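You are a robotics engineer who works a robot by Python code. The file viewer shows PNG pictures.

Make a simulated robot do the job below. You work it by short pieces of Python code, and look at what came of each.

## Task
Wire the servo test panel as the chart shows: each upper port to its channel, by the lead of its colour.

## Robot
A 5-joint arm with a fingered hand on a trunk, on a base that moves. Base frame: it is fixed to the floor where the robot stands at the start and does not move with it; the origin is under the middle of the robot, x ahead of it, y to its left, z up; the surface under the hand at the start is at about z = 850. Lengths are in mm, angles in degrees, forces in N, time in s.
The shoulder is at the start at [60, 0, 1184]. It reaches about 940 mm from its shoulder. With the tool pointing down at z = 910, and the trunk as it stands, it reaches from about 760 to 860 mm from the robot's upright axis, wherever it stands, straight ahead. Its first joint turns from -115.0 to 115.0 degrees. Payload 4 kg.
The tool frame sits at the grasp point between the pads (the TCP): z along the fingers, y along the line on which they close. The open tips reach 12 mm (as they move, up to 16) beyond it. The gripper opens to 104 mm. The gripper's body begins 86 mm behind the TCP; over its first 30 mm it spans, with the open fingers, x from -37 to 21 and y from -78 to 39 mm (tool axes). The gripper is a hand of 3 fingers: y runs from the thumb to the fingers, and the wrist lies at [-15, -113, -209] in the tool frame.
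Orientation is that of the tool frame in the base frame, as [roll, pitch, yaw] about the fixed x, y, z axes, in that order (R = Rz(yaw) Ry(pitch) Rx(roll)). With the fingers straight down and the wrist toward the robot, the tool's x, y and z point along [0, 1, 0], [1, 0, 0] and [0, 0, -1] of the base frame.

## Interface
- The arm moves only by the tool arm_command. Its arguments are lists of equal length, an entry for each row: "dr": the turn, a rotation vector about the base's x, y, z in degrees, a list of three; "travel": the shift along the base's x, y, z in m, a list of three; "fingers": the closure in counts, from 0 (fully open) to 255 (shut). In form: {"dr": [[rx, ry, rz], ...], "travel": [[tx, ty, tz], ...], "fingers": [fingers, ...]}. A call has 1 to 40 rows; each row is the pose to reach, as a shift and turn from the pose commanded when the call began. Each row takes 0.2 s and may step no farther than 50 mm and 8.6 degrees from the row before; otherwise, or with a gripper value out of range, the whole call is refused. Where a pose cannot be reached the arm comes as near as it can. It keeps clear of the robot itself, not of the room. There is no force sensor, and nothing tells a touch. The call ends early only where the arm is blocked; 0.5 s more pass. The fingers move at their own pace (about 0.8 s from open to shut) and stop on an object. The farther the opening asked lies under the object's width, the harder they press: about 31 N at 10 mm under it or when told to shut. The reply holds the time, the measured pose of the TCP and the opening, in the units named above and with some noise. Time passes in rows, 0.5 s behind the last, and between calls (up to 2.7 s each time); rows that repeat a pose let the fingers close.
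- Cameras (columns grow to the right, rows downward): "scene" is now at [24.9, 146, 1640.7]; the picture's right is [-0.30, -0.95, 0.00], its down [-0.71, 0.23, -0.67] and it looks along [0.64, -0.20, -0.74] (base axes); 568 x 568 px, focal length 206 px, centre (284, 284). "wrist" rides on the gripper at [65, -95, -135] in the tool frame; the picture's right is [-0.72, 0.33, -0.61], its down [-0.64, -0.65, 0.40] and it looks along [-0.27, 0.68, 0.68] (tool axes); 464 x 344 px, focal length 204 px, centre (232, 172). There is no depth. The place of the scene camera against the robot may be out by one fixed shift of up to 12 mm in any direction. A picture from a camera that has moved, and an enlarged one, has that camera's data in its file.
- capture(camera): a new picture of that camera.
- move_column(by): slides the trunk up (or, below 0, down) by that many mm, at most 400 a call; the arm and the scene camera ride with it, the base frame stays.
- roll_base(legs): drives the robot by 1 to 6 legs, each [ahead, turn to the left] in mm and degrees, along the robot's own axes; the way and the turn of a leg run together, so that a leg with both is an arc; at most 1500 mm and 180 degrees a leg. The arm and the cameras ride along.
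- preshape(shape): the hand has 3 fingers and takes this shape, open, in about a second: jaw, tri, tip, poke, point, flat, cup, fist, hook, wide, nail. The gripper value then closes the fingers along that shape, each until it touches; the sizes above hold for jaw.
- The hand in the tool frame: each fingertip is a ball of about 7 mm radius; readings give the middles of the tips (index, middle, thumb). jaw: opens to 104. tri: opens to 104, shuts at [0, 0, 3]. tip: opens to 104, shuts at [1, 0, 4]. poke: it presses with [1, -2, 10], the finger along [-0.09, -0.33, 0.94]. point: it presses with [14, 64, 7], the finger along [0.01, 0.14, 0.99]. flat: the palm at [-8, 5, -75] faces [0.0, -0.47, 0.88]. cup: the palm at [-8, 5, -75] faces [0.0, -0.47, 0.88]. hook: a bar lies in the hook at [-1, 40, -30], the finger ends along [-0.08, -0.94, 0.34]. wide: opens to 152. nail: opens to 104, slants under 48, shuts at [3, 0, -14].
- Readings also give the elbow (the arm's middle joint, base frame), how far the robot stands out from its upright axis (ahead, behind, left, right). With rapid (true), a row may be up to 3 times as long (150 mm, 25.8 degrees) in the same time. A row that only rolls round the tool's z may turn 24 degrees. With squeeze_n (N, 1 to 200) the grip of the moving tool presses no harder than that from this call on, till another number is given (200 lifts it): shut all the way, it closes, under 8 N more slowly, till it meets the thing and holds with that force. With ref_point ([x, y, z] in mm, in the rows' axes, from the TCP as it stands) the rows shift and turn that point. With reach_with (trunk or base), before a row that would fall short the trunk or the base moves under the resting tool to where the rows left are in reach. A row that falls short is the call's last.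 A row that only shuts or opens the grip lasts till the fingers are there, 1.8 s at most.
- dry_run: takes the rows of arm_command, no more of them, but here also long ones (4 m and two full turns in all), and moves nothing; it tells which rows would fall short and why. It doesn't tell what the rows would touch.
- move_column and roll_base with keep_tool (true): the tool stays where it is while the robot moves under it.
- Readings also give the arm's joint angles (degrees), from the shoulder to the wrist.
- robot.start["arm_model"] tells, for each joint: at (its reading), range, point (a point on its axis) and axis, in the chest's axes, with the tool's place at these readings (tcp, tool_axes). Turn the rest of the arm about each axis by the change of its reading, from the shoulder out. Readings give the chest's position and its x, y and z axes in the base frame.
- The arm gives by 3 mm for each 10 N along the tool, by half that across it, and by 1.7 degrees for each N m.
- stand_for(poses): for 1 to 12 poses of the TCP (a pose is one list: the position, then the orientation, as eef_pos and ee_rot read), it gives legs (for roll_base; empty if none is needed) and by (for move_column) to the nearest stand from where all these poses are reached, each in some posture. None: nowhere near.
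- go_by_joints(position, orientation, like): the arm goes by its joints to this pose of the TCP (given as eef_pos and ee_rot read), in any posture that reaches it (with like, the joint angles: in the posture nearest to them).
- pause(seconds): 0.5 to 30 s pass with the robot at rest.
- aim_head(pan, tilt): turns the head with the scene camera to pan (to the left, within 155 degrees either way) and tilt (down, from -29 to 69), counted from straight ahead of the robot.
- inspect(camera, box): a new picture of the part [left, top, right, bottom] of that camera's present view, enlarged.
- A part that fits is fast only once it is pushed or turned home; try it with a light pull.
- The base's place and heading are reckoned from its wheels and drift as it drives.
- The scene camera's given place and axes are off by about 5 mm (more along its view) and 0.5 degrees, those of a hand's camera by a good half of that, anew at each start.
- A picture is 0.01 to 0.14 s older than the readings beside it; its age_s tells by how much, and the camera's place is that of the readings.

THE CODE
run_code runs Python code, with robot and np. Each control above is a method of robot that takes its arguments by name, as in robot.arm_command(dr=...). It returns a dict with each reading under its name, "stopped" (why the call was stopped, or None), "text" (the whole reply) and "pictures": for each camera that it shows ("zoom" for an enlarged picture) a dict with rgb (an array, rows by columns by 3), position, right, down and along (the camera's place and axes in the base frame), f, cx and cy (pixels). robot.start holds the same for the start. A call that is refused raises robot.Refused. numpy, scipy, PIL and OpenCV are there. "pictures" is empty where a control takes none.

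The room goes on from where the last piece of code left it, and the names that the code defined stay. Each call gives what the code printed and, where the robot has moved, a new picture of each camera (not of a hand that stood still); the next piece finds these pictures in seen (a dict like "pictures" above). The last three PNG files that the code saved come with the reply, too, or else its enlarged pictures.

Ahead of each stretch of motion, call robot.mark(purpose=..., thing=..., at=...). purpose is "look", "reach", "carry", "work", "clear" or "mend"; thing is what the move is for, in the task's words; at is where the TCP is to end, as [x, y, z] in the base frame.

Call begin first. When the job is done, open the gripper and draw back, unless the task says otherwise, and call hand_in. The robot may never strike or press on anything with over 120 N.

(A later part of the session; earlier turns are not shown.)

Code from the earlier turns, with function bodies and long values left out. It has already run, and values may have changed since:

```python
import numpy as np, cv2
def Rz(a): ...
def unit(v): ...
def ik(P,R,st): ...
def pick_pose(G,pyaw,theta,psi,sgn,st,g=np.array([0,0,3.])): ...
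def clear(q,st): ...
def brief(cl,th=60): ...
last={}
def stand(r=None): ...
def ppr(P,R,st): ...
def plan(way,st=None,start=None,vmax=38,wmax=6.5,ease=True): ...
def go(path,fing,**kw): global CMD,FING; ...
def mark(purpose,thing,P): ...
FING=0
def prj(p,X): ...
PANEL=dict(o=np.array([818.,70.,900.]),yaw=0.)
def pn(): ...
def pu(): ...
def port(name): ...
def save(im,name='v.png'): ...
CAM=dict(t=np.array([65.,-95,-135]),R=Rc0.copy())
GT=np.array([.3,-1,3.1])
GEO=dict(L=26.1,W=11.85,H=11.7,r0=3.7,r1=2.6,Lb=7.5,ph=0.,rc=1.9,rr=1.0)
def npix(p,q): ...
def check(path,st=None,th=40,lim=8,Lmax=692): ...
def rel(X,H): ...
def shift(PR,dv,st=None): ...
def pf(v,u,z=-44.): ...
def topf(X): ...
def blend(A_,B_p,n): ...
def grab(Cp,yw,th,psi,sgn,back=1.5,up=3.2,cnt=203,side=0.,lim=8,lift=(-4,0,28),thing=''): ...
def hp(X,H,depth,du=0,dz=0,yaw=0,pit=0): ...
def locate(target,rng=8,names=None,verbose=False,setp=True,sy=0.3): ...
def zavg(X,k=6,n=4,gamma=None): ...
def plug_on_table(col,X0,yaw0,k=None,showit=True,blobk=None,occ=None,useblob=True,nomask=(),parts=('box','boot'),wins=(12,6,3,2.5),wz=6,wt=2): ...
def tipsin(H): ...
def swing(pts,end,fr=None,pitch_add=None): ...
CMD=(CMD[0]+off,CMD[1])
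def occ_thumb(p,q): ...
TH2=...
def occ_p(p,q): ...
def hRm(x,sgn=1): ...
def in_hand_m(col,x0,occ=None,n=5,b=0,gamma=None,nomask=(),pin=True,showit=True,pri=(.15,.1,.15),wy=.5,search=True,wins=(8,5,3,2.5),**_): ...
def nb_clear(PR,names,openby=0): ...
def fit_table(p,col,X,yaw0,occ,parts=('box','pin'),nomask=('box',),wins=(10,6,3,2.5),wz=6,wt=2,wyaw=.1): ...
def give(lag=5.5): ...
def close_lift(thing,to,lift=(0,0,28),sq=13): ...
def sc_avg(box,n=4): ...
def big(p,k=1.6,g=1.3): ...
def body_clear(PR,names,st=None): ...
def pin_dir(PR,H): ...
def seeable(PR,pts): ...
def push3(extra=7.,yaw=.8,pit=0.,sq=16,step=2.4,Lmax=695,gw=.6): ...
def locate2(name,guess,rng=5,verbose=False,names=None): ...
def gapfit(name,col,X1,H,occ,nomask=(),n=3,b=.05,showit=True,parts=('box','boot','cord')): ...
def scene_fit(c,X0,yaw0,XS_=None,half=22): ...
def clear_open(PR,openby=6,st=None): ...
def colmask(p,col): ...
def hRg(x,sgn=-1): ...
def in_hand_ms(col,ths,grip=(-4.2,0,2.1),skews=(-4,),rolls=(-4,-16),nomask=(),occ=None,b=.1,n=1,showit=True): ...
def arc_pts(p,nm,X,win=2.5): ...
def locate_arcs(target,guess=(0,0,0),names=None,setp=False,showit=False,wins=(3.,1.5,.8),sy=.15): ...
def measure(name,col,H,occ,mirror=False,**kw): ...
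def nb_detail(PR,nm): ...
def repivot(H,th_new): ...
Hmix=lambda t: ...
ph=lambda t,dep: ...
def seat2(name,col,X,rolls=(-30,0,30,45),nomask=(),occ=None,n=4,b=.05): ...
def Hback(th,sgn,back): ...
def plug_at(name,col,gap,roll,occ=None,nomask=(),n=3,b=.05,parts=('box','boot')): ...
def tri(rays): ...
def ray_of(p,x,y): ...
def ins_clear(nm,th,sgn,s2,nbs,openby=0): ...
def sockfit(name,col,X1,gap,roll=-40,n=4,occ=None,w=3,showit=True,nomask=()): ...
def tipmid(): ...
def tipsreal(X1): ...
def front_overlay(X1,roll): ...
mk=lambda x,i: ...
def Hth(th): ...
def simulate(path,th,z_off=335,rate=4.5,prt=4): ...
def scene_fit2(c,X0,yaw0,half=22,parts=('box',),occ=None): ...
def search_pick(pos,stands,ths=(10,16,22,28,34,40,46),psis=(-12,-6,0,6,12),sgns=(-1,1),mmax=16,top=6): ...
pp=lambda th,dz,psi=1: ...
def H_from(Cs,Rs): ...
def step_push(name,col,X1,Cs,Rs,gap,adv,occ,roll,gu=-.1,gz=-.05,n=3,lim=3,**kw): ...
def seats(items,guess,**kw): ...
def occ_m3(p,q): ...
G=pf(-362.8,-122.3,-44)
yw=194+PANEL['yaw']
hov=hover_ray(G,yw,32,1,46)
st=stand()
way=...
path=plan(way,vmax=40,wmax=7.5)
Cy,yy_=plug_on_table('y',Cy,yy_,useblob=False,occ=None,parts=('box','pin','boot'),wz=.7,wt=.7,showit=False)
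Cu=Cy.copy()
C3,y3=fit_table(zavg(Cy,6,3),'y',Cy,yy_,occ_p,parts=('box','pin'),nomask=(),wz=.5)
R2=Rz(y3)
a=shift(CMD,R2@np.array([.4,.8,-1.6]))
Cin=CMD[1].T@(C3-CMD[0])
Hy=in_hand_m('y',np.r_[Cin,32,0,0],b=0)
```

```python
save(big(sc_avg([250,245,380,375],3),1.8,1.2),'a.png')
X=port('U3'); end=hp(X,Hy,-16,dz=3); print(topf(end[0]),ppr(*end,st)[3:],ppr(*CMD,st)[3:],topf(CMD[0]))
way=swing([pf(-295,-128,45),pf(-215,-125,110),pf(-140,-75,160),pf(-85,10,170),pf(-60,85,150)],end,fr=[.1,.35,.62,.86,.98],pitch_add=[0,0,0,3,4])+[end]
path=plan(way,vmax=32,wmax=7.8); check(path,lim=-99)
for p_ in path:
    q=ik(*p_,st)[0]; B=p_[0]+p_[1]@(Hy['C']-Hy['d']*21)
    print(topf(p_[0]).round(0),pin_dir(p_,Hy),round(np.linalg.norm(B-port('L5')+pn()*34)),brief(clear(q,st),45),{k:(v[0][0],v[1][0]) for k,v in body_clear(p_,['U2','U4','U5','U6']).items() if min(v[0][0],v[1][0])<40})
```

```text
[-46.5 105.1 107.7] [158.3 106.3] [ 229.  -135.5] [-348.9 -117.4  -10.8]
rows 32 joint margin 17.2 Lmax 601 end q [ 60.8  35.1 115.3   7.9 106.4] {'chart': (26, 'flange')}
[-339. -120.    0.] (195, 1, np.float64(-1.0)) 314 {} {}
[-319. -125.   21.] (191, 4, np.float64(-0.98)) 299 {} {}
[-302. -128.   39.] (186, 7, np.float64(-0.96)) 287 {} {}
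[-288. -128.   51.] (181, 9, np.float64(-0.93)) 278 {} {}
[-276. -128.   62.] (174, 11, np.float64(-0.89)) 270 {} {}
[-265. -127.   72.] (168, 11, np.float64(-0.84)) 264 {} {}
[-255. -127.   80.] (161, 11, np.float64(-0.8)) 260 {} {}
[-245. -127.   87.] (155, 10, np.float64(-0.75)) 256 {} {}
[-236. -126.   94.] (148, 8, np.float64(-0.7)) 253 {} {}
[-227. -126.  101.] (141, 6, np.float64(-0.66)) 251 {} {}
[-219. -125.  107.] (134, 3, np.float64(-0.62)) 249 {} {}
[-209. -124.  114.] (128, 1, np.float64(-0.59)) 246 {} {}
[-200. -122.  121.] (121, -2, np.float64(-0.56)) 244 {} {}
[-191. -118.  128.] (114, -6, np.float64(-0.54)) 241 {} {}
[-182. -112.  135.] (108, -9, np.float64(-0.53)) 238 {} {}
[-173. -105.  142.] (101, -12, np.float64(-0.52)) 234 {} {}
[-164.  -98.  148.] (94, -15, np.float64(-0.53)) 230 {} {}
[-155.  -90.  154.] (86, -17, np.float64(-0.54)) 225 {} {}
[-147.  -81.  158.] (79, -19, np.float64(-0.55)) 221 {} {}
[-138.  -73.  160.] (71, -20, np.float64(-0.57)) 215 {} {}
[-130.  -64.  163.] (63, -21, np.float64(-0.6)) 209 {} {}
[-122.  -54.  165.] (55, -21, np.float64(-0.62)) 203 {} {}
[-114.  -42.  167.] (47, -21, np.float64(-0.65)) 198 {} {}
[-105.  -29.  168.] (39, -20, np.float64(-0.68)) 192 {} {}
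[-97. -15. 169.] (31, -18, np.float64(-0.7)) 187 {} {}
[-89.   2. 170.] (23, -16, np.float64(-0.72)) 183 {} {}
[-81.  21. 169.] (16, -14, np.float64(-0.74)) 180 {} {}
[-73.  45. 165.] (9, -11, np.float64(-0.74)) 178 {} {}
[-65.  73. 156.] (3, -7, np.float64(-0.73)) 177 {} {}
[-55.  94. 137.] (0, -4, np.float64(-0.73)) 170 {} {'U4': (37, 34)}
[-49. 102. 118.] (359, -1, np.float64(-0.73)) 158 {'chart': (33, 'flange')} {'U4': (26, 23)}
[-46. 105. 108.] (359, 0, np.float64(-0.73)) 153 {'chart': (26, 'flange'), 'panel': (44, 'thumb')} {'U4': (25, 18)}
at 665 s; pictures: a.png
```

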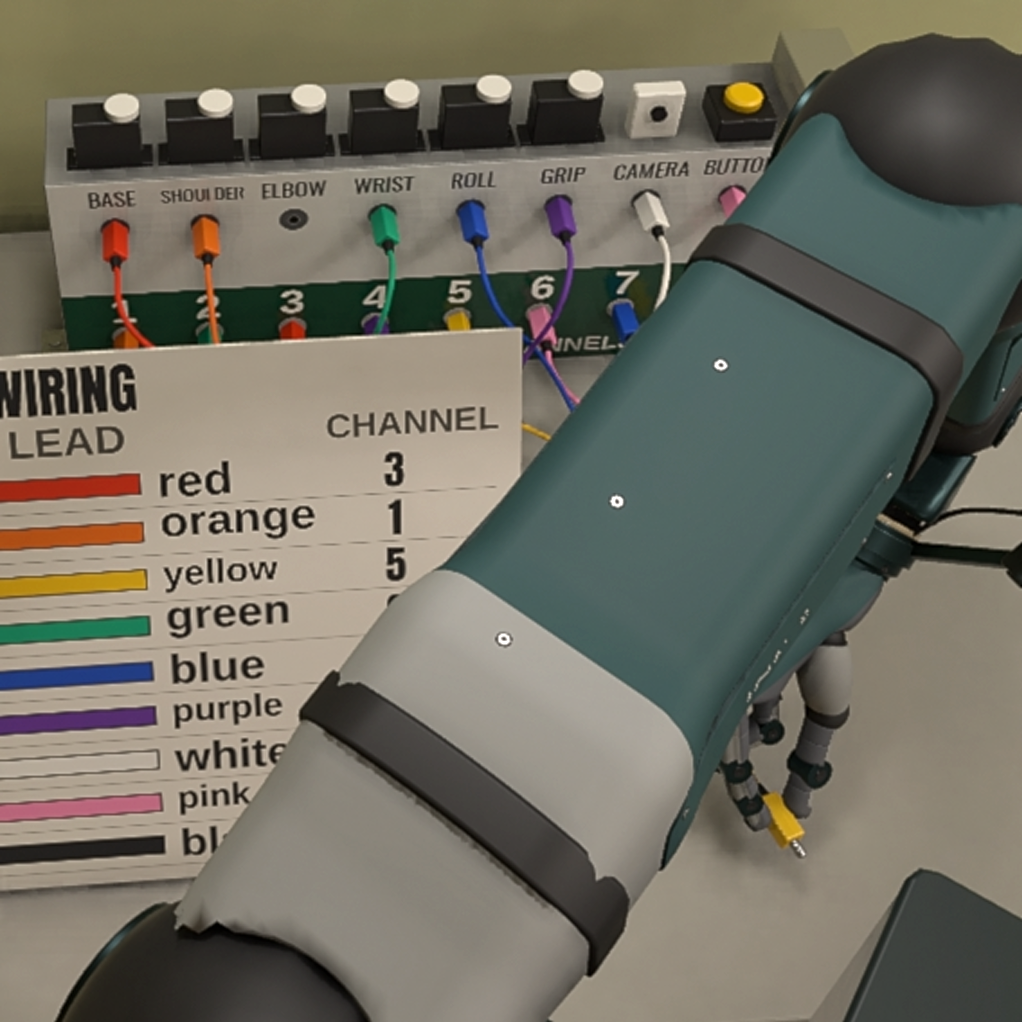

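```python
X=port('U3'); end=hp(X,Hy,-14,dz=2,du=1)
way=swing([pf(-295,-128,40),pf(-215,-122,97),pf(-140,-72,143),pf(-80,10,158),pf(-56,85,146)],end,fr=[.1,.35,.62,.86,.98],pitch_add=[0,0,0,3,4])+[end]
path=plan(way,vmax=32,wmax=7.8); check(path,lim=15)
print([min(min(v[0][0],v[1][0]) for v in body_clear(p_,['U2','U4','U5','U6']).values()) for p_ in path[-12:]])
mark("carry","yellow lead's second plug to ELBOW",end[0]); go(path,255); print(last['fingertips'])
X=locate('U3',rng=8,verbose=False); X=locate_arcs('U3',setp=True,showit=True)
Hy=in_hand_m('y',Hy['x'],b=0.03,n=5); rel(port('U3'),Hy); tipsin(Hy)
```

```text
rows 32 joint margin 17.2 Lmax 600 end q [ 60.7  35.4 114.9   8.  106.5] {'chart': (27, 'flange')}
[68, 65, 63, 61, 63, 62, 56, 55, 45, 32, 22, 17]
t 671.7 stopped None stand [ 191.2  189.    50.5 1252.1] tcp [ 767.8  166.2 1007.3] q [ 60.9  35.3 115.3   7.6 106. ] open 4.4
  off cmd [-3.1 -2.2 -0.3] [-0.2 -0.1  0.3]
[[1.2, 9.3, 4.5], [-7.5, -3.8, -59.2], [3.9, -12.5, 4.0]]
locate U3 U1U2U3U4U5U6 [813.69, 171.45, 1000.54, 0.3, 0.0, -0.91] moved [-1.64, -0.27, -0.36] sd [0.05, 0.05, 0.1] res 0.4
arcs U3 {'L2': 25, 'L3': 16, 'L7': 18, 'L8': 29, 'U1': 24, 'U2': 18, 'U3': 109, 'U4': 21, 'U5': 36, 'U6': 20} [813.69, 171.52, 1000.48, 0.27, 0.04, -0.94] moved [0.0, 0.07, -0.06] sd [0.02, 0.04, 0.07] inl 249/316
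hand [4.89, -3.2, 6.63, 30.11, 1.68, 2.83] [{'box': 92, 'pin': 50}] 119 0.19 tip [24.78, -2.52, 18.16] sd(v,u,z) [0.05, 0.04, 0.25] box only [4.8, -3.1, 6.8, 29.7, 1.6, 2.9] ym -1.3
tip rel socket [-12.05, -3.45, 5.21] dir err [-8.0, -3.0]
tips in plug frame [array([-3.9, 12.6, -0.6]), array([-2.4, -9.3, -1.3])]
at 672 s; pictures: scene, wrist, arcs.png, hand.png
```

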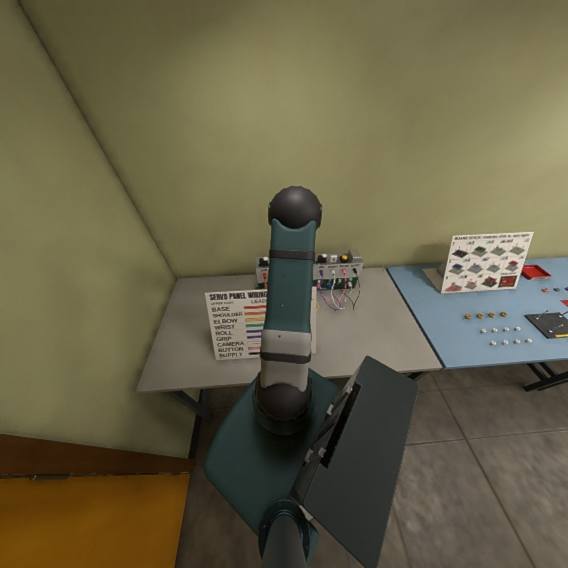

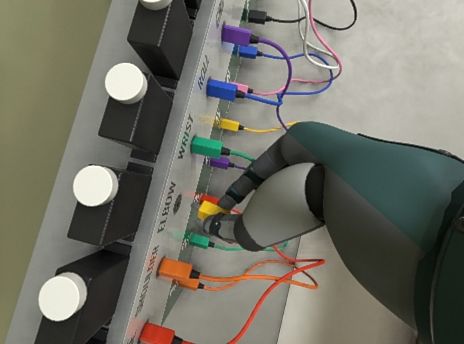

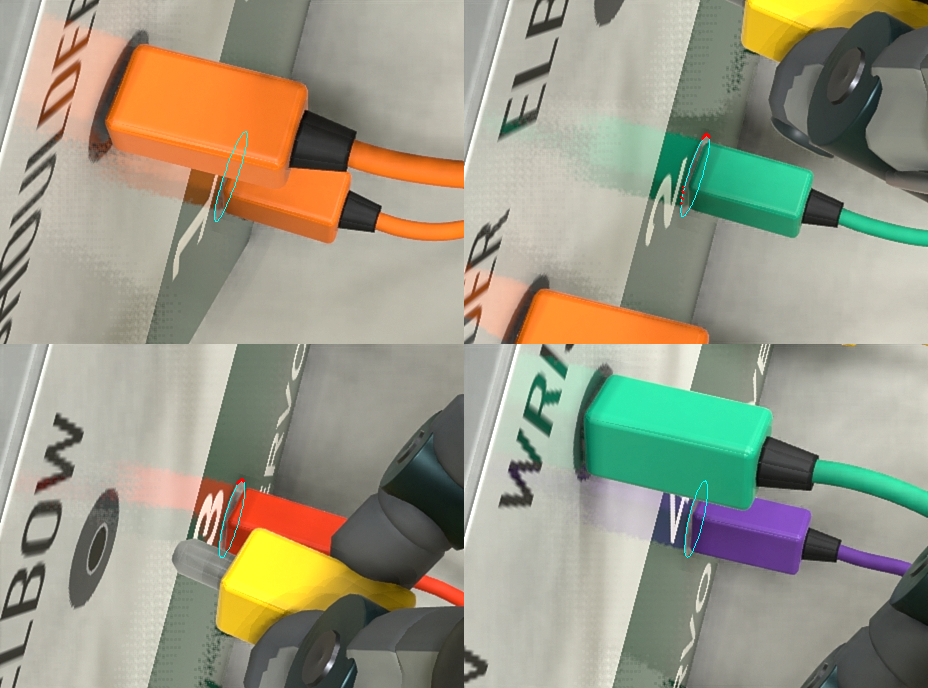

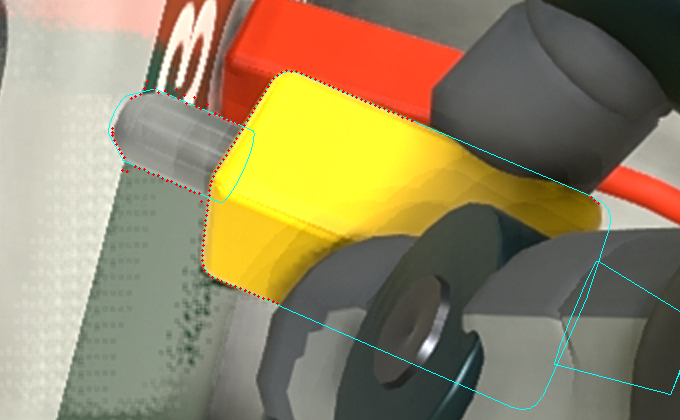

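```python
def occ_p2(p,q):
    n=npix(p,q)
    if cv2.pointPolygonTest(TH2,tuple(map(float,n)),True)>-4: return True
    t=np.array(last['fingertips'][0]); c=npix(p,prj(p,(t if p['PR'][0].sum()==0 else p['PR'][0]+p['PR'][1]@t)))
    return np.linalg.norm(n-c)<40
for occ_,b_,wy_,pin_ in ((occ_p,.03,3,True),(occ_p,.12,.5,True),(occ_p2,.03,.5,False),(occ_p2,.1,.5,True),(occ_p2,.1,2,True)):
    H_=in_hand_m('y',np.array([3.8,-1.5,9,32,1,3]),occ=occ_,b=b_,wy=wy_,pin=pin_,n=6); rel(port('U3'),H_); tipsin(H_)
```

```text
hand [4.04, -1.39, 9.43, 31.65, 2.14, 8.89] [{'box': 98, 'pin': 55}] 129 0.44 tip [23.61, -0.53, 21.49] sd(v,u,z) [0.03, 0.02, 0.14] box only [4.1, -1.5, 9.4, 29.4, 1.1, 6.7] ym -1.3
tip rel socket [-11.45, -2.81, 1.26] dir err [-7.3, -4.5]
tips in plug frame [array([-4.6, 10.3, -4.4]), array([ -3.4, -11.6,  -2.8])]
hand [4.16, -1.92, 8.64, 30.54, 1.87, 3.37] [{'box': 93, 'pin': 56}] 128 0.32 tip [23.95, -1.17, 20.32] sd(v,u,z) [0.05, 0.04, 0.24] box only [4.2, -1.9, 8.7, 29.7, 1.6, 3.1] ym -1.3
tip rel socket [-11.71, -3.05, 2.58] dir err [-7.9, -3.5]
tips in plug frame [array([-4.3, 11.2, -2.7]), array([ -2.9, -10.7,  -3.2])]
hand [4.82, -3.03, 6.91, 29.72, 1.57, 2.89] [{'box': 103}] 101 0.15 tip [24.78, -2.4, 18.3] sd(v,u,z) [0.06, 0.05, 0.31] box only [4.8, -3.0, 6.9, 29.7, 1.6, 2.9] ym -1.3
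tip rel socket [-11.98, -3.47, 5.03] dir err [-8.2, -2.7]
tips in plug frame [array([-4. , 12.4, -0.9]), array([-2.5, -9.5, -1.6])]
hand [4.28, -2.15, 8.3, 30.54, 1.91, 3.42] [{'box': 103, 'pin': 56}] 138 0.29 tip [24.08, -1.38, 19.98] sd(v,u,z) [0.05, 0.04, 0.24] box only [4.3, -2.1, 8.4, 29.7, 1.5, 3.2] ym -1.3
tip rel socket [-11.77, -3.12, 2.99] dir err [-7.9, -3.5]
tips in plug frame [array([-4.2, 11.5, -2.4]), array([ -2.9, -10.5,  -2.9])]
hand [4.07, -1.69, 9.0, 30.35, 1.63, 4.38] [{'box': 104, 'pin': 55}] 137 0.35 tip [23.92, -1.04, 20.61] sd(v,u,z) [0.04, 0.03, 0.19] box only [4.0, -1.5, 9.3, 29.7, 1.3, 4.6] ym -1.3
tip rel socket [-11.6, -2.99, 2.29] dir err [-7.8, -3.2]
tips in plug frame [array([-4.4, 10.9, -3.3]), array([ -3. , -11. ,  -3.4])]
at 672 s; pictures: hand.png
```

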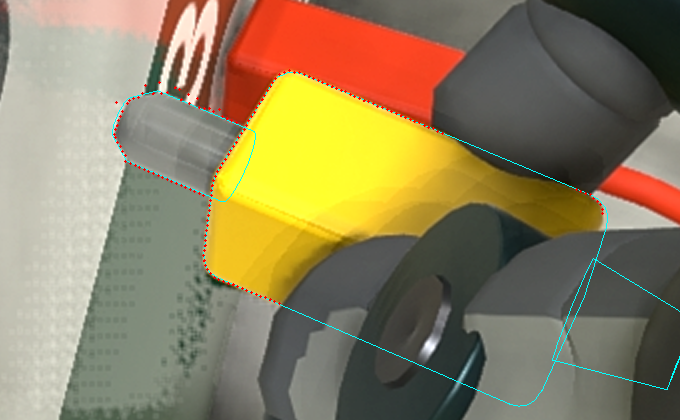

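```python
H_=in_hand_m('y',np.array([4,-1.5,9.2,30.4,1.6,3.3]),occ=occ_p2,b=.17,wy=2,pin=False,n=6,search=False); rel(port('U3'),H_); tipsin(H_)
xh=np.array([4.0,-1.55,9.2,30.4,1.6,3.5]); R_=hRm(xh[3:6]); Hy=dict(x=xh,C=xh[:3],R=R_,d=R_[:,0],tip=xh[:3]+R_[:,0]*23); rel(port('U3'),Hy)
X=port('U3').copy()
for d in (-6,0,6.5,10,15):
    PR=hp(X,Hy,d,yaw=-.5); y=Rz(-PANEL['yaw'])@PR[1][:,1]
    print(d,'roll %.0f'%np.degrees(np.arctan2(y[2],y[1])),nb_clear(PR,['U2','U4']),body_clear(PR,['U4']),brief(clear(ik(*PR,st)[0],st),40))
path=blend(CMD,hp(X,Hy,-6,yaw=-.5),4); check(path,lim=8); print([body_clear(PR,['U4'])['U4'] for PR in path])
```

```text
hand [3.8, -1.28, 9.68, 29.62, 1.55, 3.23] [{'box': 107}] 102 0.17 tip [23.78, -0.66, 21.05] sd(v,u,z) [0.04, 0.04, 0.22] box only [3.8, -1.3, 9.7, 29.6, 1.6, 3.2] ym -1.3
tip rel socket [-11.52, -3.0, 1.7] dir err [-8.2, -2.6]
tips in plug frame [array([-4.5, 10.5, -3.8]), array([ -3. , -11.4,  -4.4])]
tip rel socket [-11.57, -2.94, 2.02] dir err [-7.7, -3.2]
-6 roll -144 {'U2': (37, 41), 'U4': (14, 11)} {'U4': ((14, 'finger'), (11, 'finger'))} {'chart': (26, 'flange'), 'panel': (33, 'finger')}
0 roll -144 {'U2': (36, 42), 'U4': (11, 10)} {'U4': ((11, 'finger'), (9, 'mid'))} {'chart': (32, 'flange'), 'panel': (27, 'finger'), 'servos': (35, 'finger')}
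6.5 roll -144 {'U2': (35, 43), 'U4': (8, 9)} {'U4': ((8, 'finger'), (6, 'mid'))} {'chart': (38, 'flange'), 'panel': (21, 'finger'), 'servos': (29, 'finger')}
10 roll -144 {'U2': (35, 44), 'U4': (7, 9)} {'U4': ((8, 'finger'), (5, 'mid'))} {'panel': (17, 'finger'), 'servos': (25, 'finger')}
15 roll -143 {'U2': (35, 46), 'U4': (6, 9)} {'U4': ((6, 'finger'), (4, 'mid'))} {'panel': (12, 'finger'), 'servos': (20, 'finger')}
rows 4 joint margin 31.7 Lmax 436 end q [ 61.   36.4 115.3   3.1  98.1] {'chart': (26, 'flange'), 'panel': (33, 'finger')}
[((21, 'finger'), (15, 'finger')), ((19, 'finger'), (13, 'finger')), ((16, 'finger'), (12, 'finger')), ((14, 'finger'), (11, 'finger'))]
at 672 s; pictures: hand.png
```

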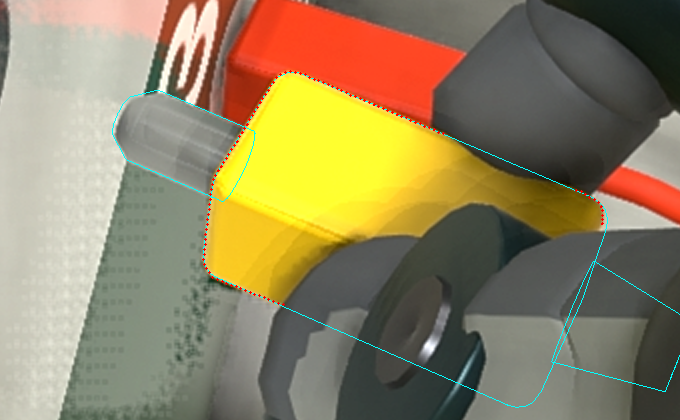

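```python
xh=np.array([3.9,-1.42,9.45,29.8,1.55,3.3]); R_=hRm(xh[3:6]); Hy=dict(x=xh,C=xh[:3],R=R_,d=R_[:,0],tip=xh[:3]+R_[:,0]*23)
path=blend(CMD,hp(X,Hy,-6,yaw=-.5),4); check(path,lim=8)
mark("work","yellow plug into ELBOW",hp(X,Hy,10)[0]); go(path,255); print(last['fingertips'])
X=locate_arcs('U3',setp=True)
KY=dict(b=.15,wy=2,pin=False,n=6)
H_=in_hand_m('y',xh,occ=occ_p2,**KY); rel(X,H_); tipsin(H_)
```

```text
rows 4 joint margin 32.0 Lmax 436 end q [ 61.   36.4 115.    4.   97.8] {'chart': (28, 'flange'), 'panel': (33, 'finger')}
t 672.8 stopped None stand [ 191.3  188.9   50.5 1252.1] tcp [ 774.7  167.5 1005.1] q [ 61.2  36.2 115.4   3.6  97.7] open 4.1
  off cmd [-1.9  0.1  0.5] [ 0.  -0.  -0.1]
[[1.2, 9.3, 4.5], [-7.5, -3.8, -59.2], [2.6, -12.4, 4.2]]
arcs U3 {'L2': 23, 'L4': 17, 'L7': 24, 'L8': 30, 'U1': 28, 'U2': 18, 'U3': 120, 'U4': 29, 'U5': 38, 'U6': 47, 'U7': 31} [813.18, 171.75, 1000.64, 0.12, 0.04, -0.55] moved [-0.51, 0.23, 0.16] sd [0.02, 0.03, 0.06] inl 310/405
hand [3.38, -1.45, 9.91, 29.73, 0.07, 3.24] [{'box': 111}] 102 0.23 tip [23.35, -1.42, 21.32] sd(v,u,z) [0.05, 0.03, 0.24] box only [3.4, -1.5, 9.9, 29.7, 0.1, 3.2] ym -1.2
tip rel socket [-5.7, 0.66, -0.3] dir err [0.7, 0.9]
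tips in plug frame [array([-4.6, 10.5, -4.2]), array([ -3.5, -11.2,  -3.9])]
at 673 s; pictures: scene, wrist, hand.png
```

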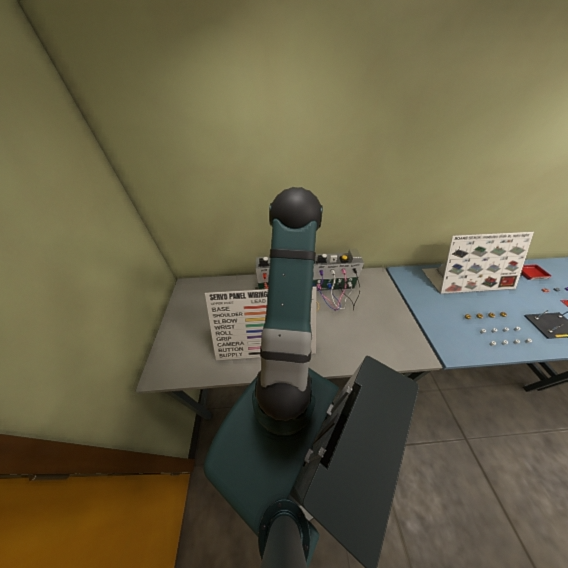

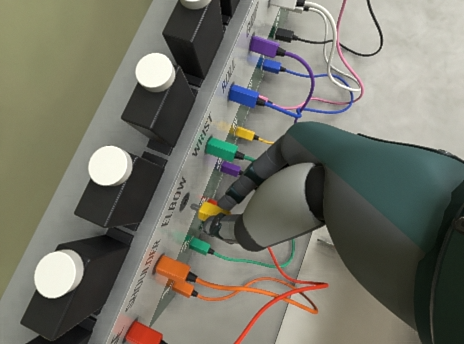

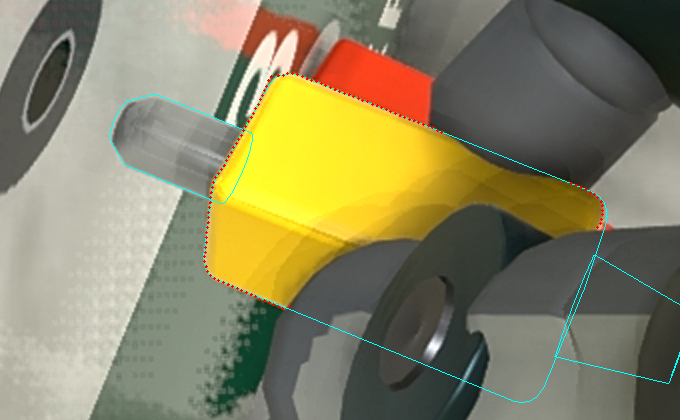

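```python
def axis_overlay(H,X,k=2,n=4):
    p=zavg(X-pn()*8,6,n); im=np.ascontiguousarray(big(p,k,1.3).astype(np.uint8)); a=np.linspace(0,2*np.pi,60)
    for r_ in (9.07,3.3):
        Q=X+r_*(np.cos(a)[:,None]*pu()+np.sin(a)[:,None]*np.array([0,0,1.])); cv2.polylines(im,[np.round(prj(p,Q)*k).astype(np.int32)],True,(255,255,0),1)
    C=CMD[0]+CMD[1]@H['C']; d=CMD[1]@H['d']; t=(X-C)@pn()/(d@pn())
    cv2.line(im,tuple((prj(p,C)*k).astype(int).tolist()),tuple((prj(p,C+d*t)*k).astype(int).tolist()),(255,0,0),1)
    for s_ in (13,23,t): cv2.circle(im,tuple((prj(p,C+d*s_)*k).astype(int).tolist()),3,(255,0,0),-1)
    cv2.circle(im,tuple((prj(p,X)*k).astype(int).tolist()),3,(0,255,255),-1)
    print('pierce',(Rz(-PANEL['yaw'])@(C+d*t-X)).round(2)); save(im,'a.png')
axis_overlay(H_,X); print(GEO.keys() if isinstance(GEO,dict) else type(GEO))
```

```text
pierce [ 0.   0.7 -0.2]
dict_keys(['L', 'W', 'H', 'r0', 'r1', 'Lb', 'ph', 'rc', 'rr', 'rp', 'Lp', 'ch', 'rt'])
at 673 s; pictures: a.png
```

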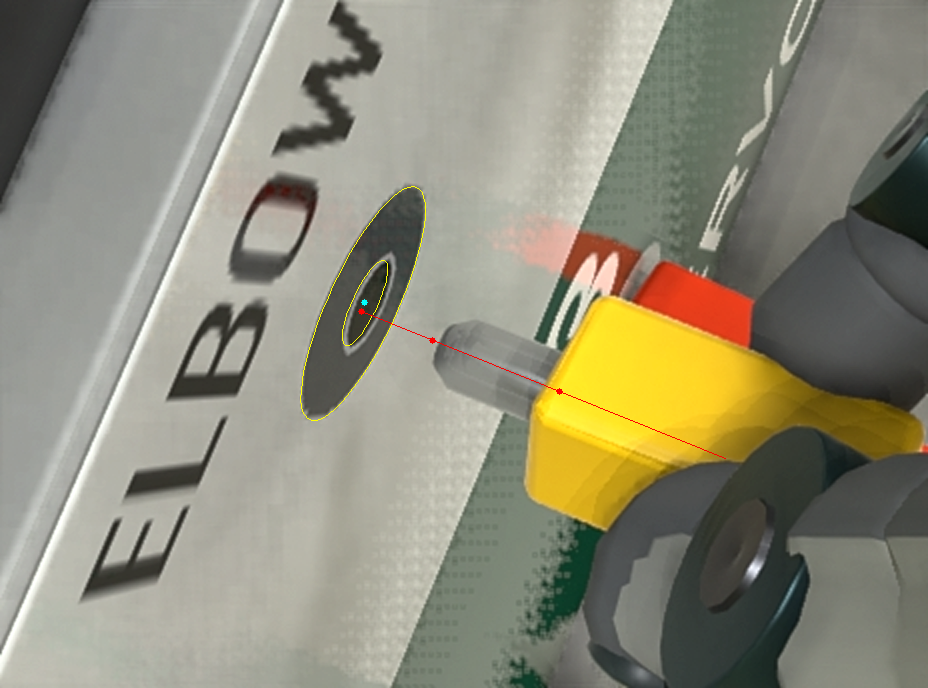

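```python
xh=np.array([3.42,-1.5,9.75,29.75,0.1,3.25]); R_=hRm(xh[3:6]); Hy=dict(x=xh,C=xh[:3],R=R_,d=R_[:,0],tip=xh[:3]+R_[:,0]*23)
X=port('U3').copy()
path=[hp(X,Hy,d,yaw=0.3,du=-.1) for d in (-4,-2,0,2,4.2,6.5)]; check(path,lim=8); go(path,255); print(last['fingertips'])
X1=locate_arcs('U3',(1,0,0)); print('lag',Rz(-PANEL['yaw'])@(X1-X))
H_=in_hand_m('y',xh,occ=occ_p2,**KY); rel(X1,H_); tipsin(H_); axis_overlay(H_,X1)
```

```text
rows 6 joint margin 33.0 Lmax 451 end q [ 60.8  37.5 111.8   6.9  98.3] {'chart': (33, 'flange'), 'panel': (20, 'finger'), 'servos': (28, 'finger')}
t 674.5 stopped None stand [ 191.6  187.7   50.5 1253.2] tcp [ 784.5  163.3 1005. ] q [ 61.1  37.4 112.3   6.7  97.7] open 4.4
  off cmd [-4.3 -3.3 -0.2] [-0.2  0.2  0.3]
[[1.2, 9.3, 4.5], [-7.5, -3.8, -59.2], [1.9, -13.4, 3.2]]
arcs U3 {'L4': 17, 'U1': 23, 'U2': 19, 'U3': 102, 'U4': 21, 'U5': 38, 'U6': 41, 'U7': 28} [815.24, 172.08, 1000.46, 0.26, -0.02, -0.96] moved [2.07, 0.34, -0.18] sd [0.02, 0.04, 0.07] inl 209/289
lag [ 2.1  0.4 -0.2]
hand [2.54, -1.54, 8.55, 31.16, -0.91, 0.95] [{'box': 106}] 100 0.21 tip [22.22, -1.91, 20.45] sd(v,u,z) [0.04, 0.03, 0.24] box only [2.5, -1.5, 8.5, 31.2, -0.9, 1.0] ym -1.7
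tip rel socket [3.07, -0.14, 0.48] dir err [2.0, -0.5]
tips in plug frame [array([-3.4, 10.7, -2.9]), array([ -3.1, -12. ,  -4. ])]
pierce [ 0.  -0.2  0.5]
at 674 s; pictures: scene, wrist, hand.png, a.png
```

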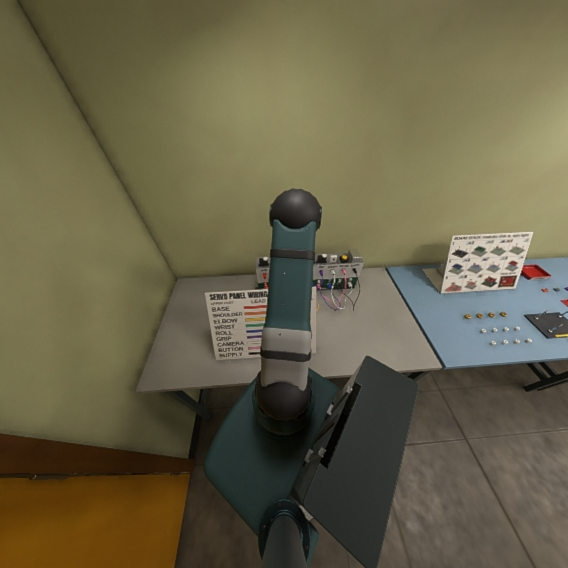

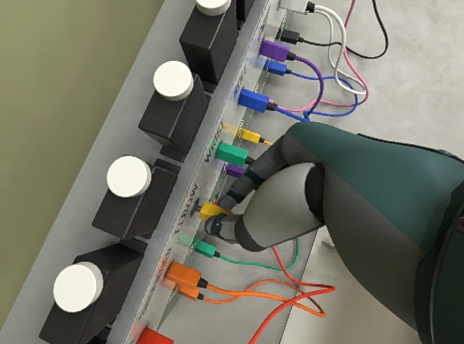

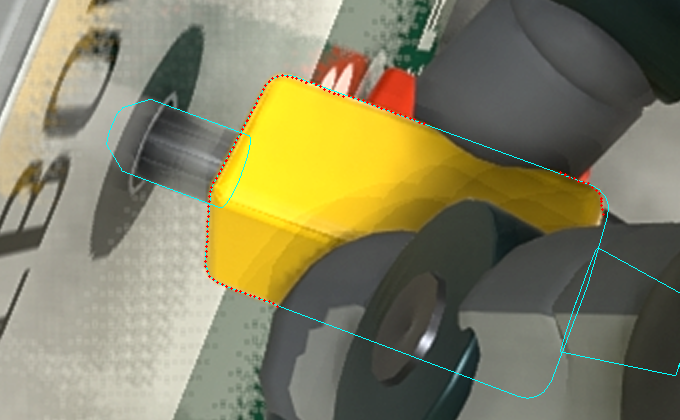

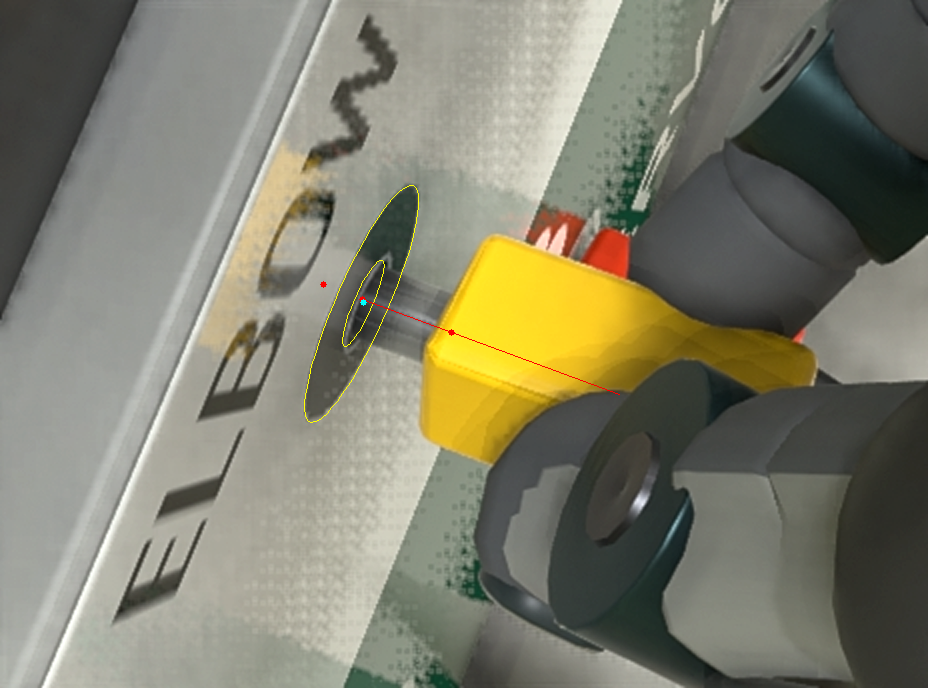

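```python
print(Rz(-PANEL['yaw'])@CMD[1][:,2],give(4.5))
xs,Cs,Rs=sockfit('U3','y',X1,6.9,roll=37,occ=occ_p2,showit=False)
H1=dict(H_); sft=unit(H1['C']-CAM['t'])*.3; H1['C']=H1['C']+sft; H1['tip']=H1['tip']+sft; r1=rel(X1,H1)
adv=7.2; path=[hp(X1,H1,r1[0]+adv*t,du=r1[1]*(1-t)+0.02*adv*t,dz=r1[2]*(1-t)-.04*adv*t,yaw=1.2*(1-t)) for t in (.25,.5,.75,1)]; check(path,lim=8)
print([ (Rz(-PANEL['yaw'])@(p_[0]-CMD[0])).round(1).tolist() for p_ in path])
go(path,255,squeeze_n=14); print(last['fingertips'])
X2=locate_arcs('U3',(4,.4,-.2)); print('lag',Rz(-PANEL['yaw'])@(X2-X))
H2=in_hand_m('y',H_['x'],occ=occ_p2,**KY); rel(X2,H2); tipsin(H2); axis_overlay(H2,X2)
```

```text
[ 0.5  0.5 -0.7] [ 0.9 -1.2]
sockfit gap 6.72 lat [-0.12, -0.07] yaw 2.2 pitch(up) -0.3 roll 40.4 109 103 0.29 [[-3.7, -10.2, 4.0], [-3.3, 12.6, 4.0]]
tip rel socket [3.1, -0.11, 0.19] dir err [2.0, -0.5]
rows 4 joint margin 35.1 Lmax 455 end q [ 60.4  38.4 110.9   6.6 100.9] {'panel': (14, 'finger'), 'servos': (22, 'finger')}
[[1.7, 0.6, -0.4], [3.4, 0.8, -0.6], [5.2, 1.0, -0.7], [7.0, 1.2, -0.8]]
t 675.8 stopped None stand [ 191.2  187.7   50.5 1253.2] tcp [ 790.2  166.3 1004.1] q [ 60.8  38.1 111.6   6.3 100.1] open 6.4
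  off cmd [-5.6 -1.4 -0.2] [-0.4 -0.   0.5]
[[1.2, 9.3, 4.5], [-7.5, -3.8, -59.2], [1.4, -12.4, 3.4]]
arcs U3 {'L3': 11, 'L4': 18, 'L7': 14, 'L8': 19, 'U1': 25, 'U2': 18, 'U3': 78, 'U4': 17, 'U5': 39, 'U6': 43, 'U7': 18} [816.75, 171.86, 1000.99, 0.37, -0.07, -1.07] moved [3.58, 0.11, 0.35] sd [0.02, 0.04, 0.07] inl 193/300
lag [3.6 0.2 0.4]
hand [1.43, -0.65, 8.93, 30.28, -1.53, 1.64] [{'box': 107}] 102 0.18 tip [21.28, -1.26, 20.52] sd(v,u,z) [0.03, 0.03, 0.19] box only [1.4, -0.6, 8.9, 30.3, -1.5, 1.6] ym -1.2
tip rel socket [7.97, 0.14, -1.35] dir err [-0.0, 1.1]
tips in plug frame [array([-2.7,  9.8, -4. ]), array([ -2.5, -12. ,  -4.4])]
pierce [-0.   0.1 -1.5]
at 676 s; pictures: scene, wrist, hand.png, a.png
```

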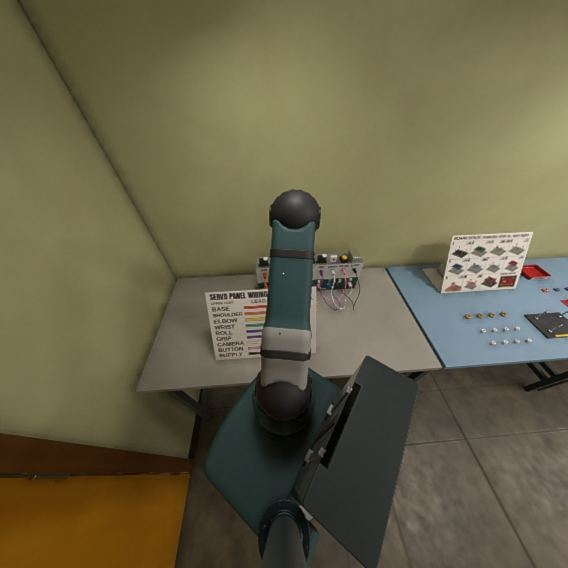

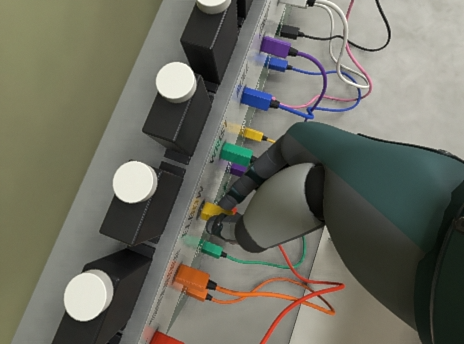

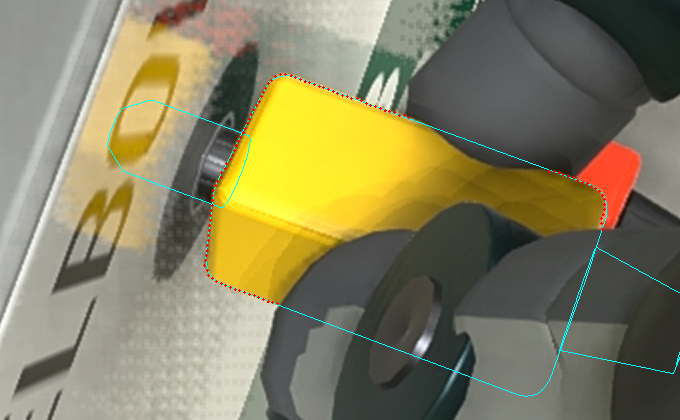

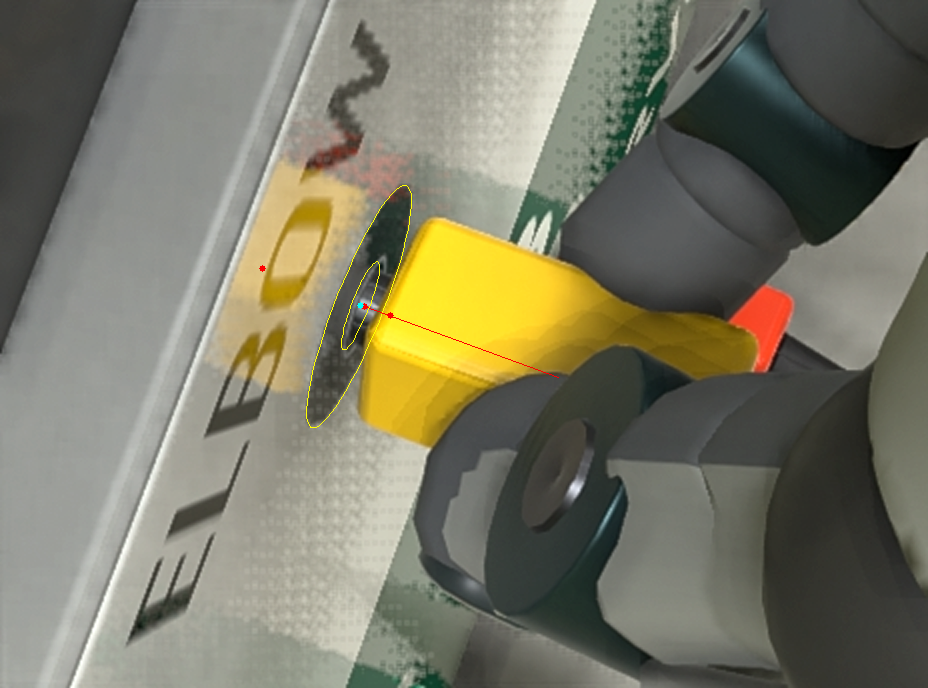

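```python
print(topf(CMD[0]),FING,last['fingertips'],last['stopped'],stand())
X2=locate_arcs('U3',(3.6,.2,.4)); print('lag',Rz(-PANEL['yaw'])@(X2-X))
xs,Cs,Rs=sockfit('U3','y',X2,2.2,roll=39,occ=occ_p2)
```

```text
[-17.3 105.7 103.7] 255 [[1.2, 9.3, 4.5], [-7.5, -3.8, -59.2], [1.4, -12.4, 3.4]] None (np.float64(191.2459196967692), np.float64(187.71547139044483), np.float64(50.52309376861594), np.float64(1253.2))
arcs U3 {'L3': 9, 'L4': 17, 'L7': 12, 'L8': 16, 'U1': 23, 'U2': 18, 'U3': 86, 'U4': 15, 'U5': 40, 'U6': 48, 'U7': 17} [816.77, 171.91, 1000.93, 0.32, -0.05, -1.08] moved [3.6, 0.16, 0.29] sd [0.02, 0.04, 0.07] inl 204/301
lag [3.6 0.2 0.3]
sockfit gap 2.16 lat [-0.06, -0.13] yaw -0.1 pitch(up) 1.8 roll 40.5 108 102 0.23 [[-2.6, -10.3, 3.3], [-2.3, 11.4, 3.3]]
at 676 s; pictures: hand.png
```

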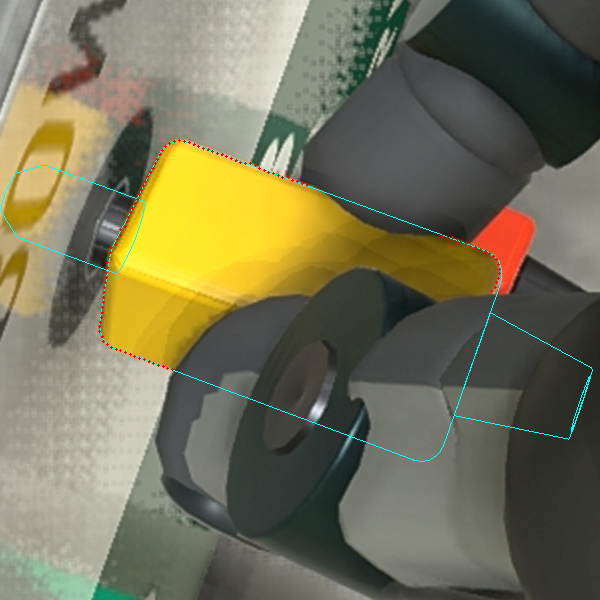

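```python
a=CMD; path=[shift(a,pn()*d+pu()*.03*d) for d in (1.7,3.4,5.0)]; check(path,lim=6)
mark("work","yellow plug into ELBOW",path[-1][0]); go(path,255); print(last['fingertips'])
X3=locate_arcs('U3',(5,.2,.3)); print('lag',Rz(-PANEL['yaw'])@(X3-X))
xs,Cs,Rs=sockfit('U3','y',X3,.5,roll=40,occ=occ_p2)
```

```text
rows 3 joint margin 36.6 Lmax 461 end q [ 60.3  38.9 109.7   7.2 100.9] {'panel': (9, 'finger'), 'servos': (17, 'finger')}
t 676.6 stopped None stand [ 189.1  188.6   50.5 1251.5] tcp [ 793.1  165.4 1004.6] q [ 60.7  38.4 110.6   7.2 100. ] open 6.5
  off cmd [-7.7 -2.4  0.3] [-0.2  0.3  0.4]
[[1.2, 9.3, 4.5], [-7.5, -3.8, -59.2], [1.4, -12.4, 3.4]]
arcs U3 {'L4': 12, 'U1': 23, 'U2': 18, 'U3': 17, 'U4': 19, 'U5': 39, 'U6': 43, 'U7': 15} [818.78, 172.01, 1000.49, 0.32, -0.15, -1.06] moved [5.61, 0.26, -0.15] sd [0.02, 0.05, 0.08] inl 130/186
lag [ 5.6  0.3 -0.1]
sockfit gap -0.03 lat [-0.09, 0.02] yaw 0.2 pitch(up) -2.3 roll 39.9 65 63 0.11 [[-1.6, -10.8, 2.4], [-2.1, 11.0, 2.6]]
at 677 s; pictures: scene, wrist, hand.png
```

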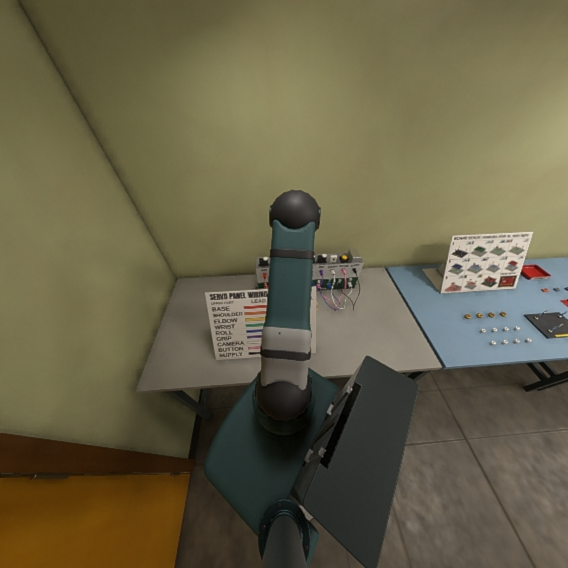

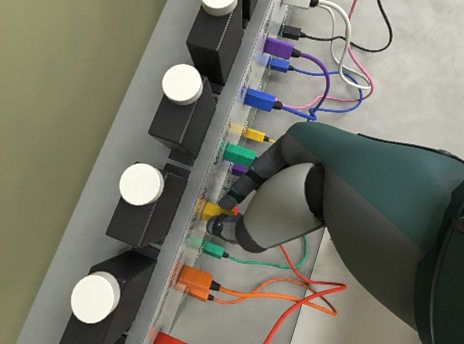

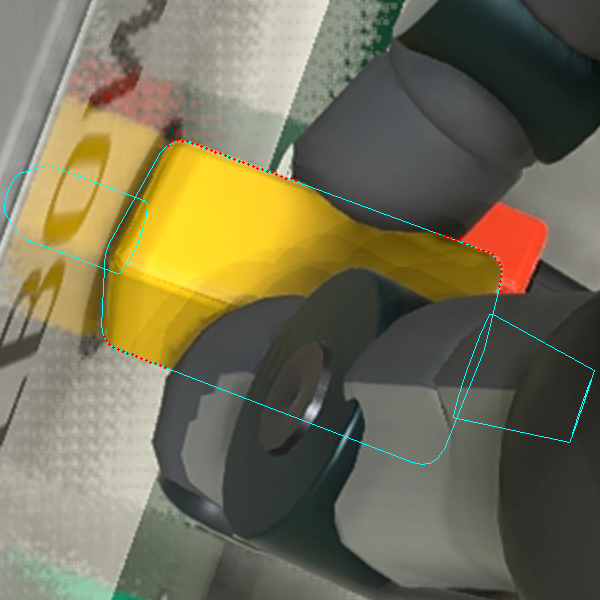

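```python
a=CMD; path=[shift(a,-pn()*d-pu()*u_+np.array([0,0,z_])) for d,u_,z_ in ((2.7,0,0),(5.6,.1,.1),(8.0,.2,.2))]
mark("work","light pull on yellow plug",path[-1][0]); go(path,255); print(last['fingertips'])
X4=locate_arcs('U3',(-1.5,0,0)); print('lag',Rz(-PANEL['yaw'])@(X4-X))
xs,Cs,Rs=sockfit('U3','y',X4,.5,roll=40,occ=occ_p2)
```

```text
t 677.6 stopped None stand [ 191.4  188.3   50.5 1252.8] tcp [ 790.2  166.6 1003.7] q [ 60.8  37.9 111.7   6.3 100.4] open 6.0
  off cmd [-2.6 -1.1 -0.8] [-0.2  0.   0.3]
[[1.2, 9.3, 4.5], [-7.5, -3.8, -59.2], [2.8, -11.9, 2.5]]
arcs U3 {'U1': 24, 'U2': 19, 'U3': 14, 'U4': 14, 'U5': 11, 'U7': 11} [812.3, 171.18, 1002.32, -0.23, 0.08, -1.16] moved [-0.88, -0.56, 1.68] sd [0.04, 0.1, 0.13] inl 59/93
lag [-0.9 -0.6  1.7]
sockfit gap -0.25 lat [0.16, 0.07] yaw -0.0 pitch(up) -4.6 roll 36.8 74 67 0.2 [[-2.9, -12.0, -0.3], [-3.5, 9.2, 2.6]]
at 678 s; pictures: scene, wrist, hand.png
```

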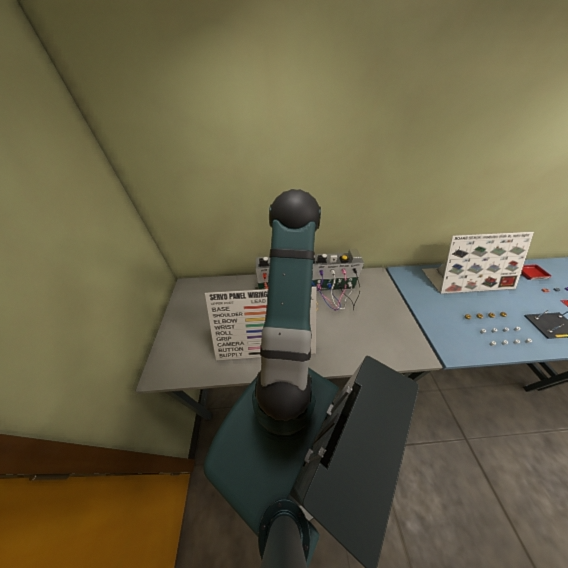

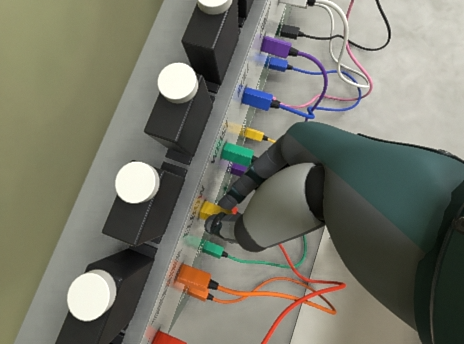

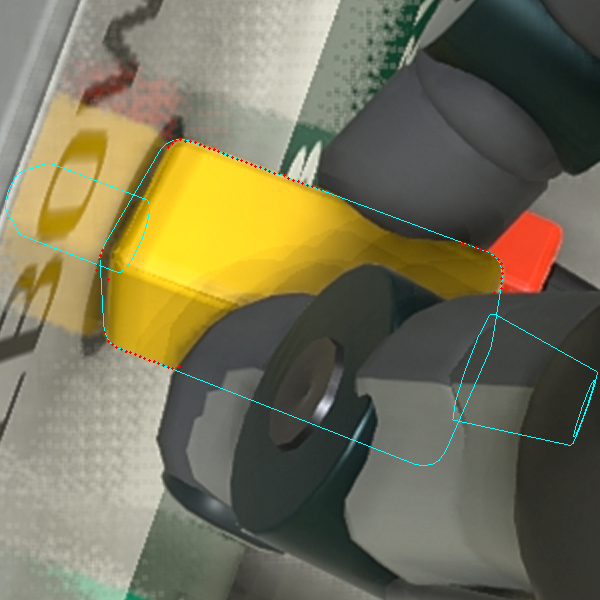

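```python
for g_ in ((0.5,0,0),(-.5,0,0)):
    X4=locate_arcs('U3',g_,wins=(3,2,1.5,.8)); print('lag',Rz(-PANEL['yaw'])@(X4-X))
xs,Cs,Rs=sockfit('U3','y',X4,.5,roll=40,occ=occ_p2,showit=False)
print(CAM['t'],topf(CMD[0]+CMD[1]@CAM['t']))
g_=Rz(-PANEL['yaw'])@(X4-X)
ims=[]
for nm in ('L5','L6','L7','L8','U7','U6','U5','U4'):
    p=zavg(port(nm)+Rz(PANEL['yaw'])@g_-pn()*8,6,4); c=prj(p,port(nm)+Rz(PANEL['yaw'])@g_-pn()*8)
    im=big(p,2,1.3).astype(np.uint8); im=cv2.copyMakeBorder(im,400,400,400,400,cv2.BORDER_CONSTANT); cx,cy=(c*2+400).astype(int); h=130 if nm[0]=='L' else 200
    t=cv2.resize(im[max(0,cy-h):max(0,cy-h)+2*h,max(0,cx-h):max(0,cx-h)+2*h],(400,400),interpolation=cv2.INTER_CUBIC); cv2.putText(t,nm,(5,20),0,.7,(255,0,0),2); ims.append(t)
save(np.vstack([np.hstack(ims[:4]),np.hstack(ims[4:])]),'v.png')
```

```text
arcs U3 {'L4': 20, 'L7': 14, 'L8': 10, 'U1': 25, 'U2': 19, 'U3': 18, 'U4': 21, 'U5': 40, 'U6': 43, 'U7': 15} [812.8, 171.58, 1000.65, 0.24, -0.02, -0.94] moved [-0.38, -0.16, 0.01] sd [0.02, 0.05, 0.07] inl 159/225
lag [-0.4 -0.2  0. ]
arcs U3 {'L4': 24, 'L7': 15, 'L8': 14, 'U1': 23, 'U2': 19, 'U3': 15, 'U4': 21, 'U5': 39, 'U6': 42, 'U7': 16} [812.77, 171.52, 1000.66, 0.28, -0.05, -0.93] moved [-0.41, -0.22, 0.02] sd [0.02, 0.05, 0.08] inl 153/228
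lag [-0.4 -0.2  0. ]
sockfit gap 0.00 lat [-0.0, 0.09] yaw -0.2 pitch(up) -2.8 roll 40.1 67 65 0.17 [[-3.4, -10.8, 2.2], [-3.5, 10.5, 3.8]]
[  63.2  -92.5 -133. ] [-33.6  89.5 276.5]
at 678 s; pictures: v.png
```

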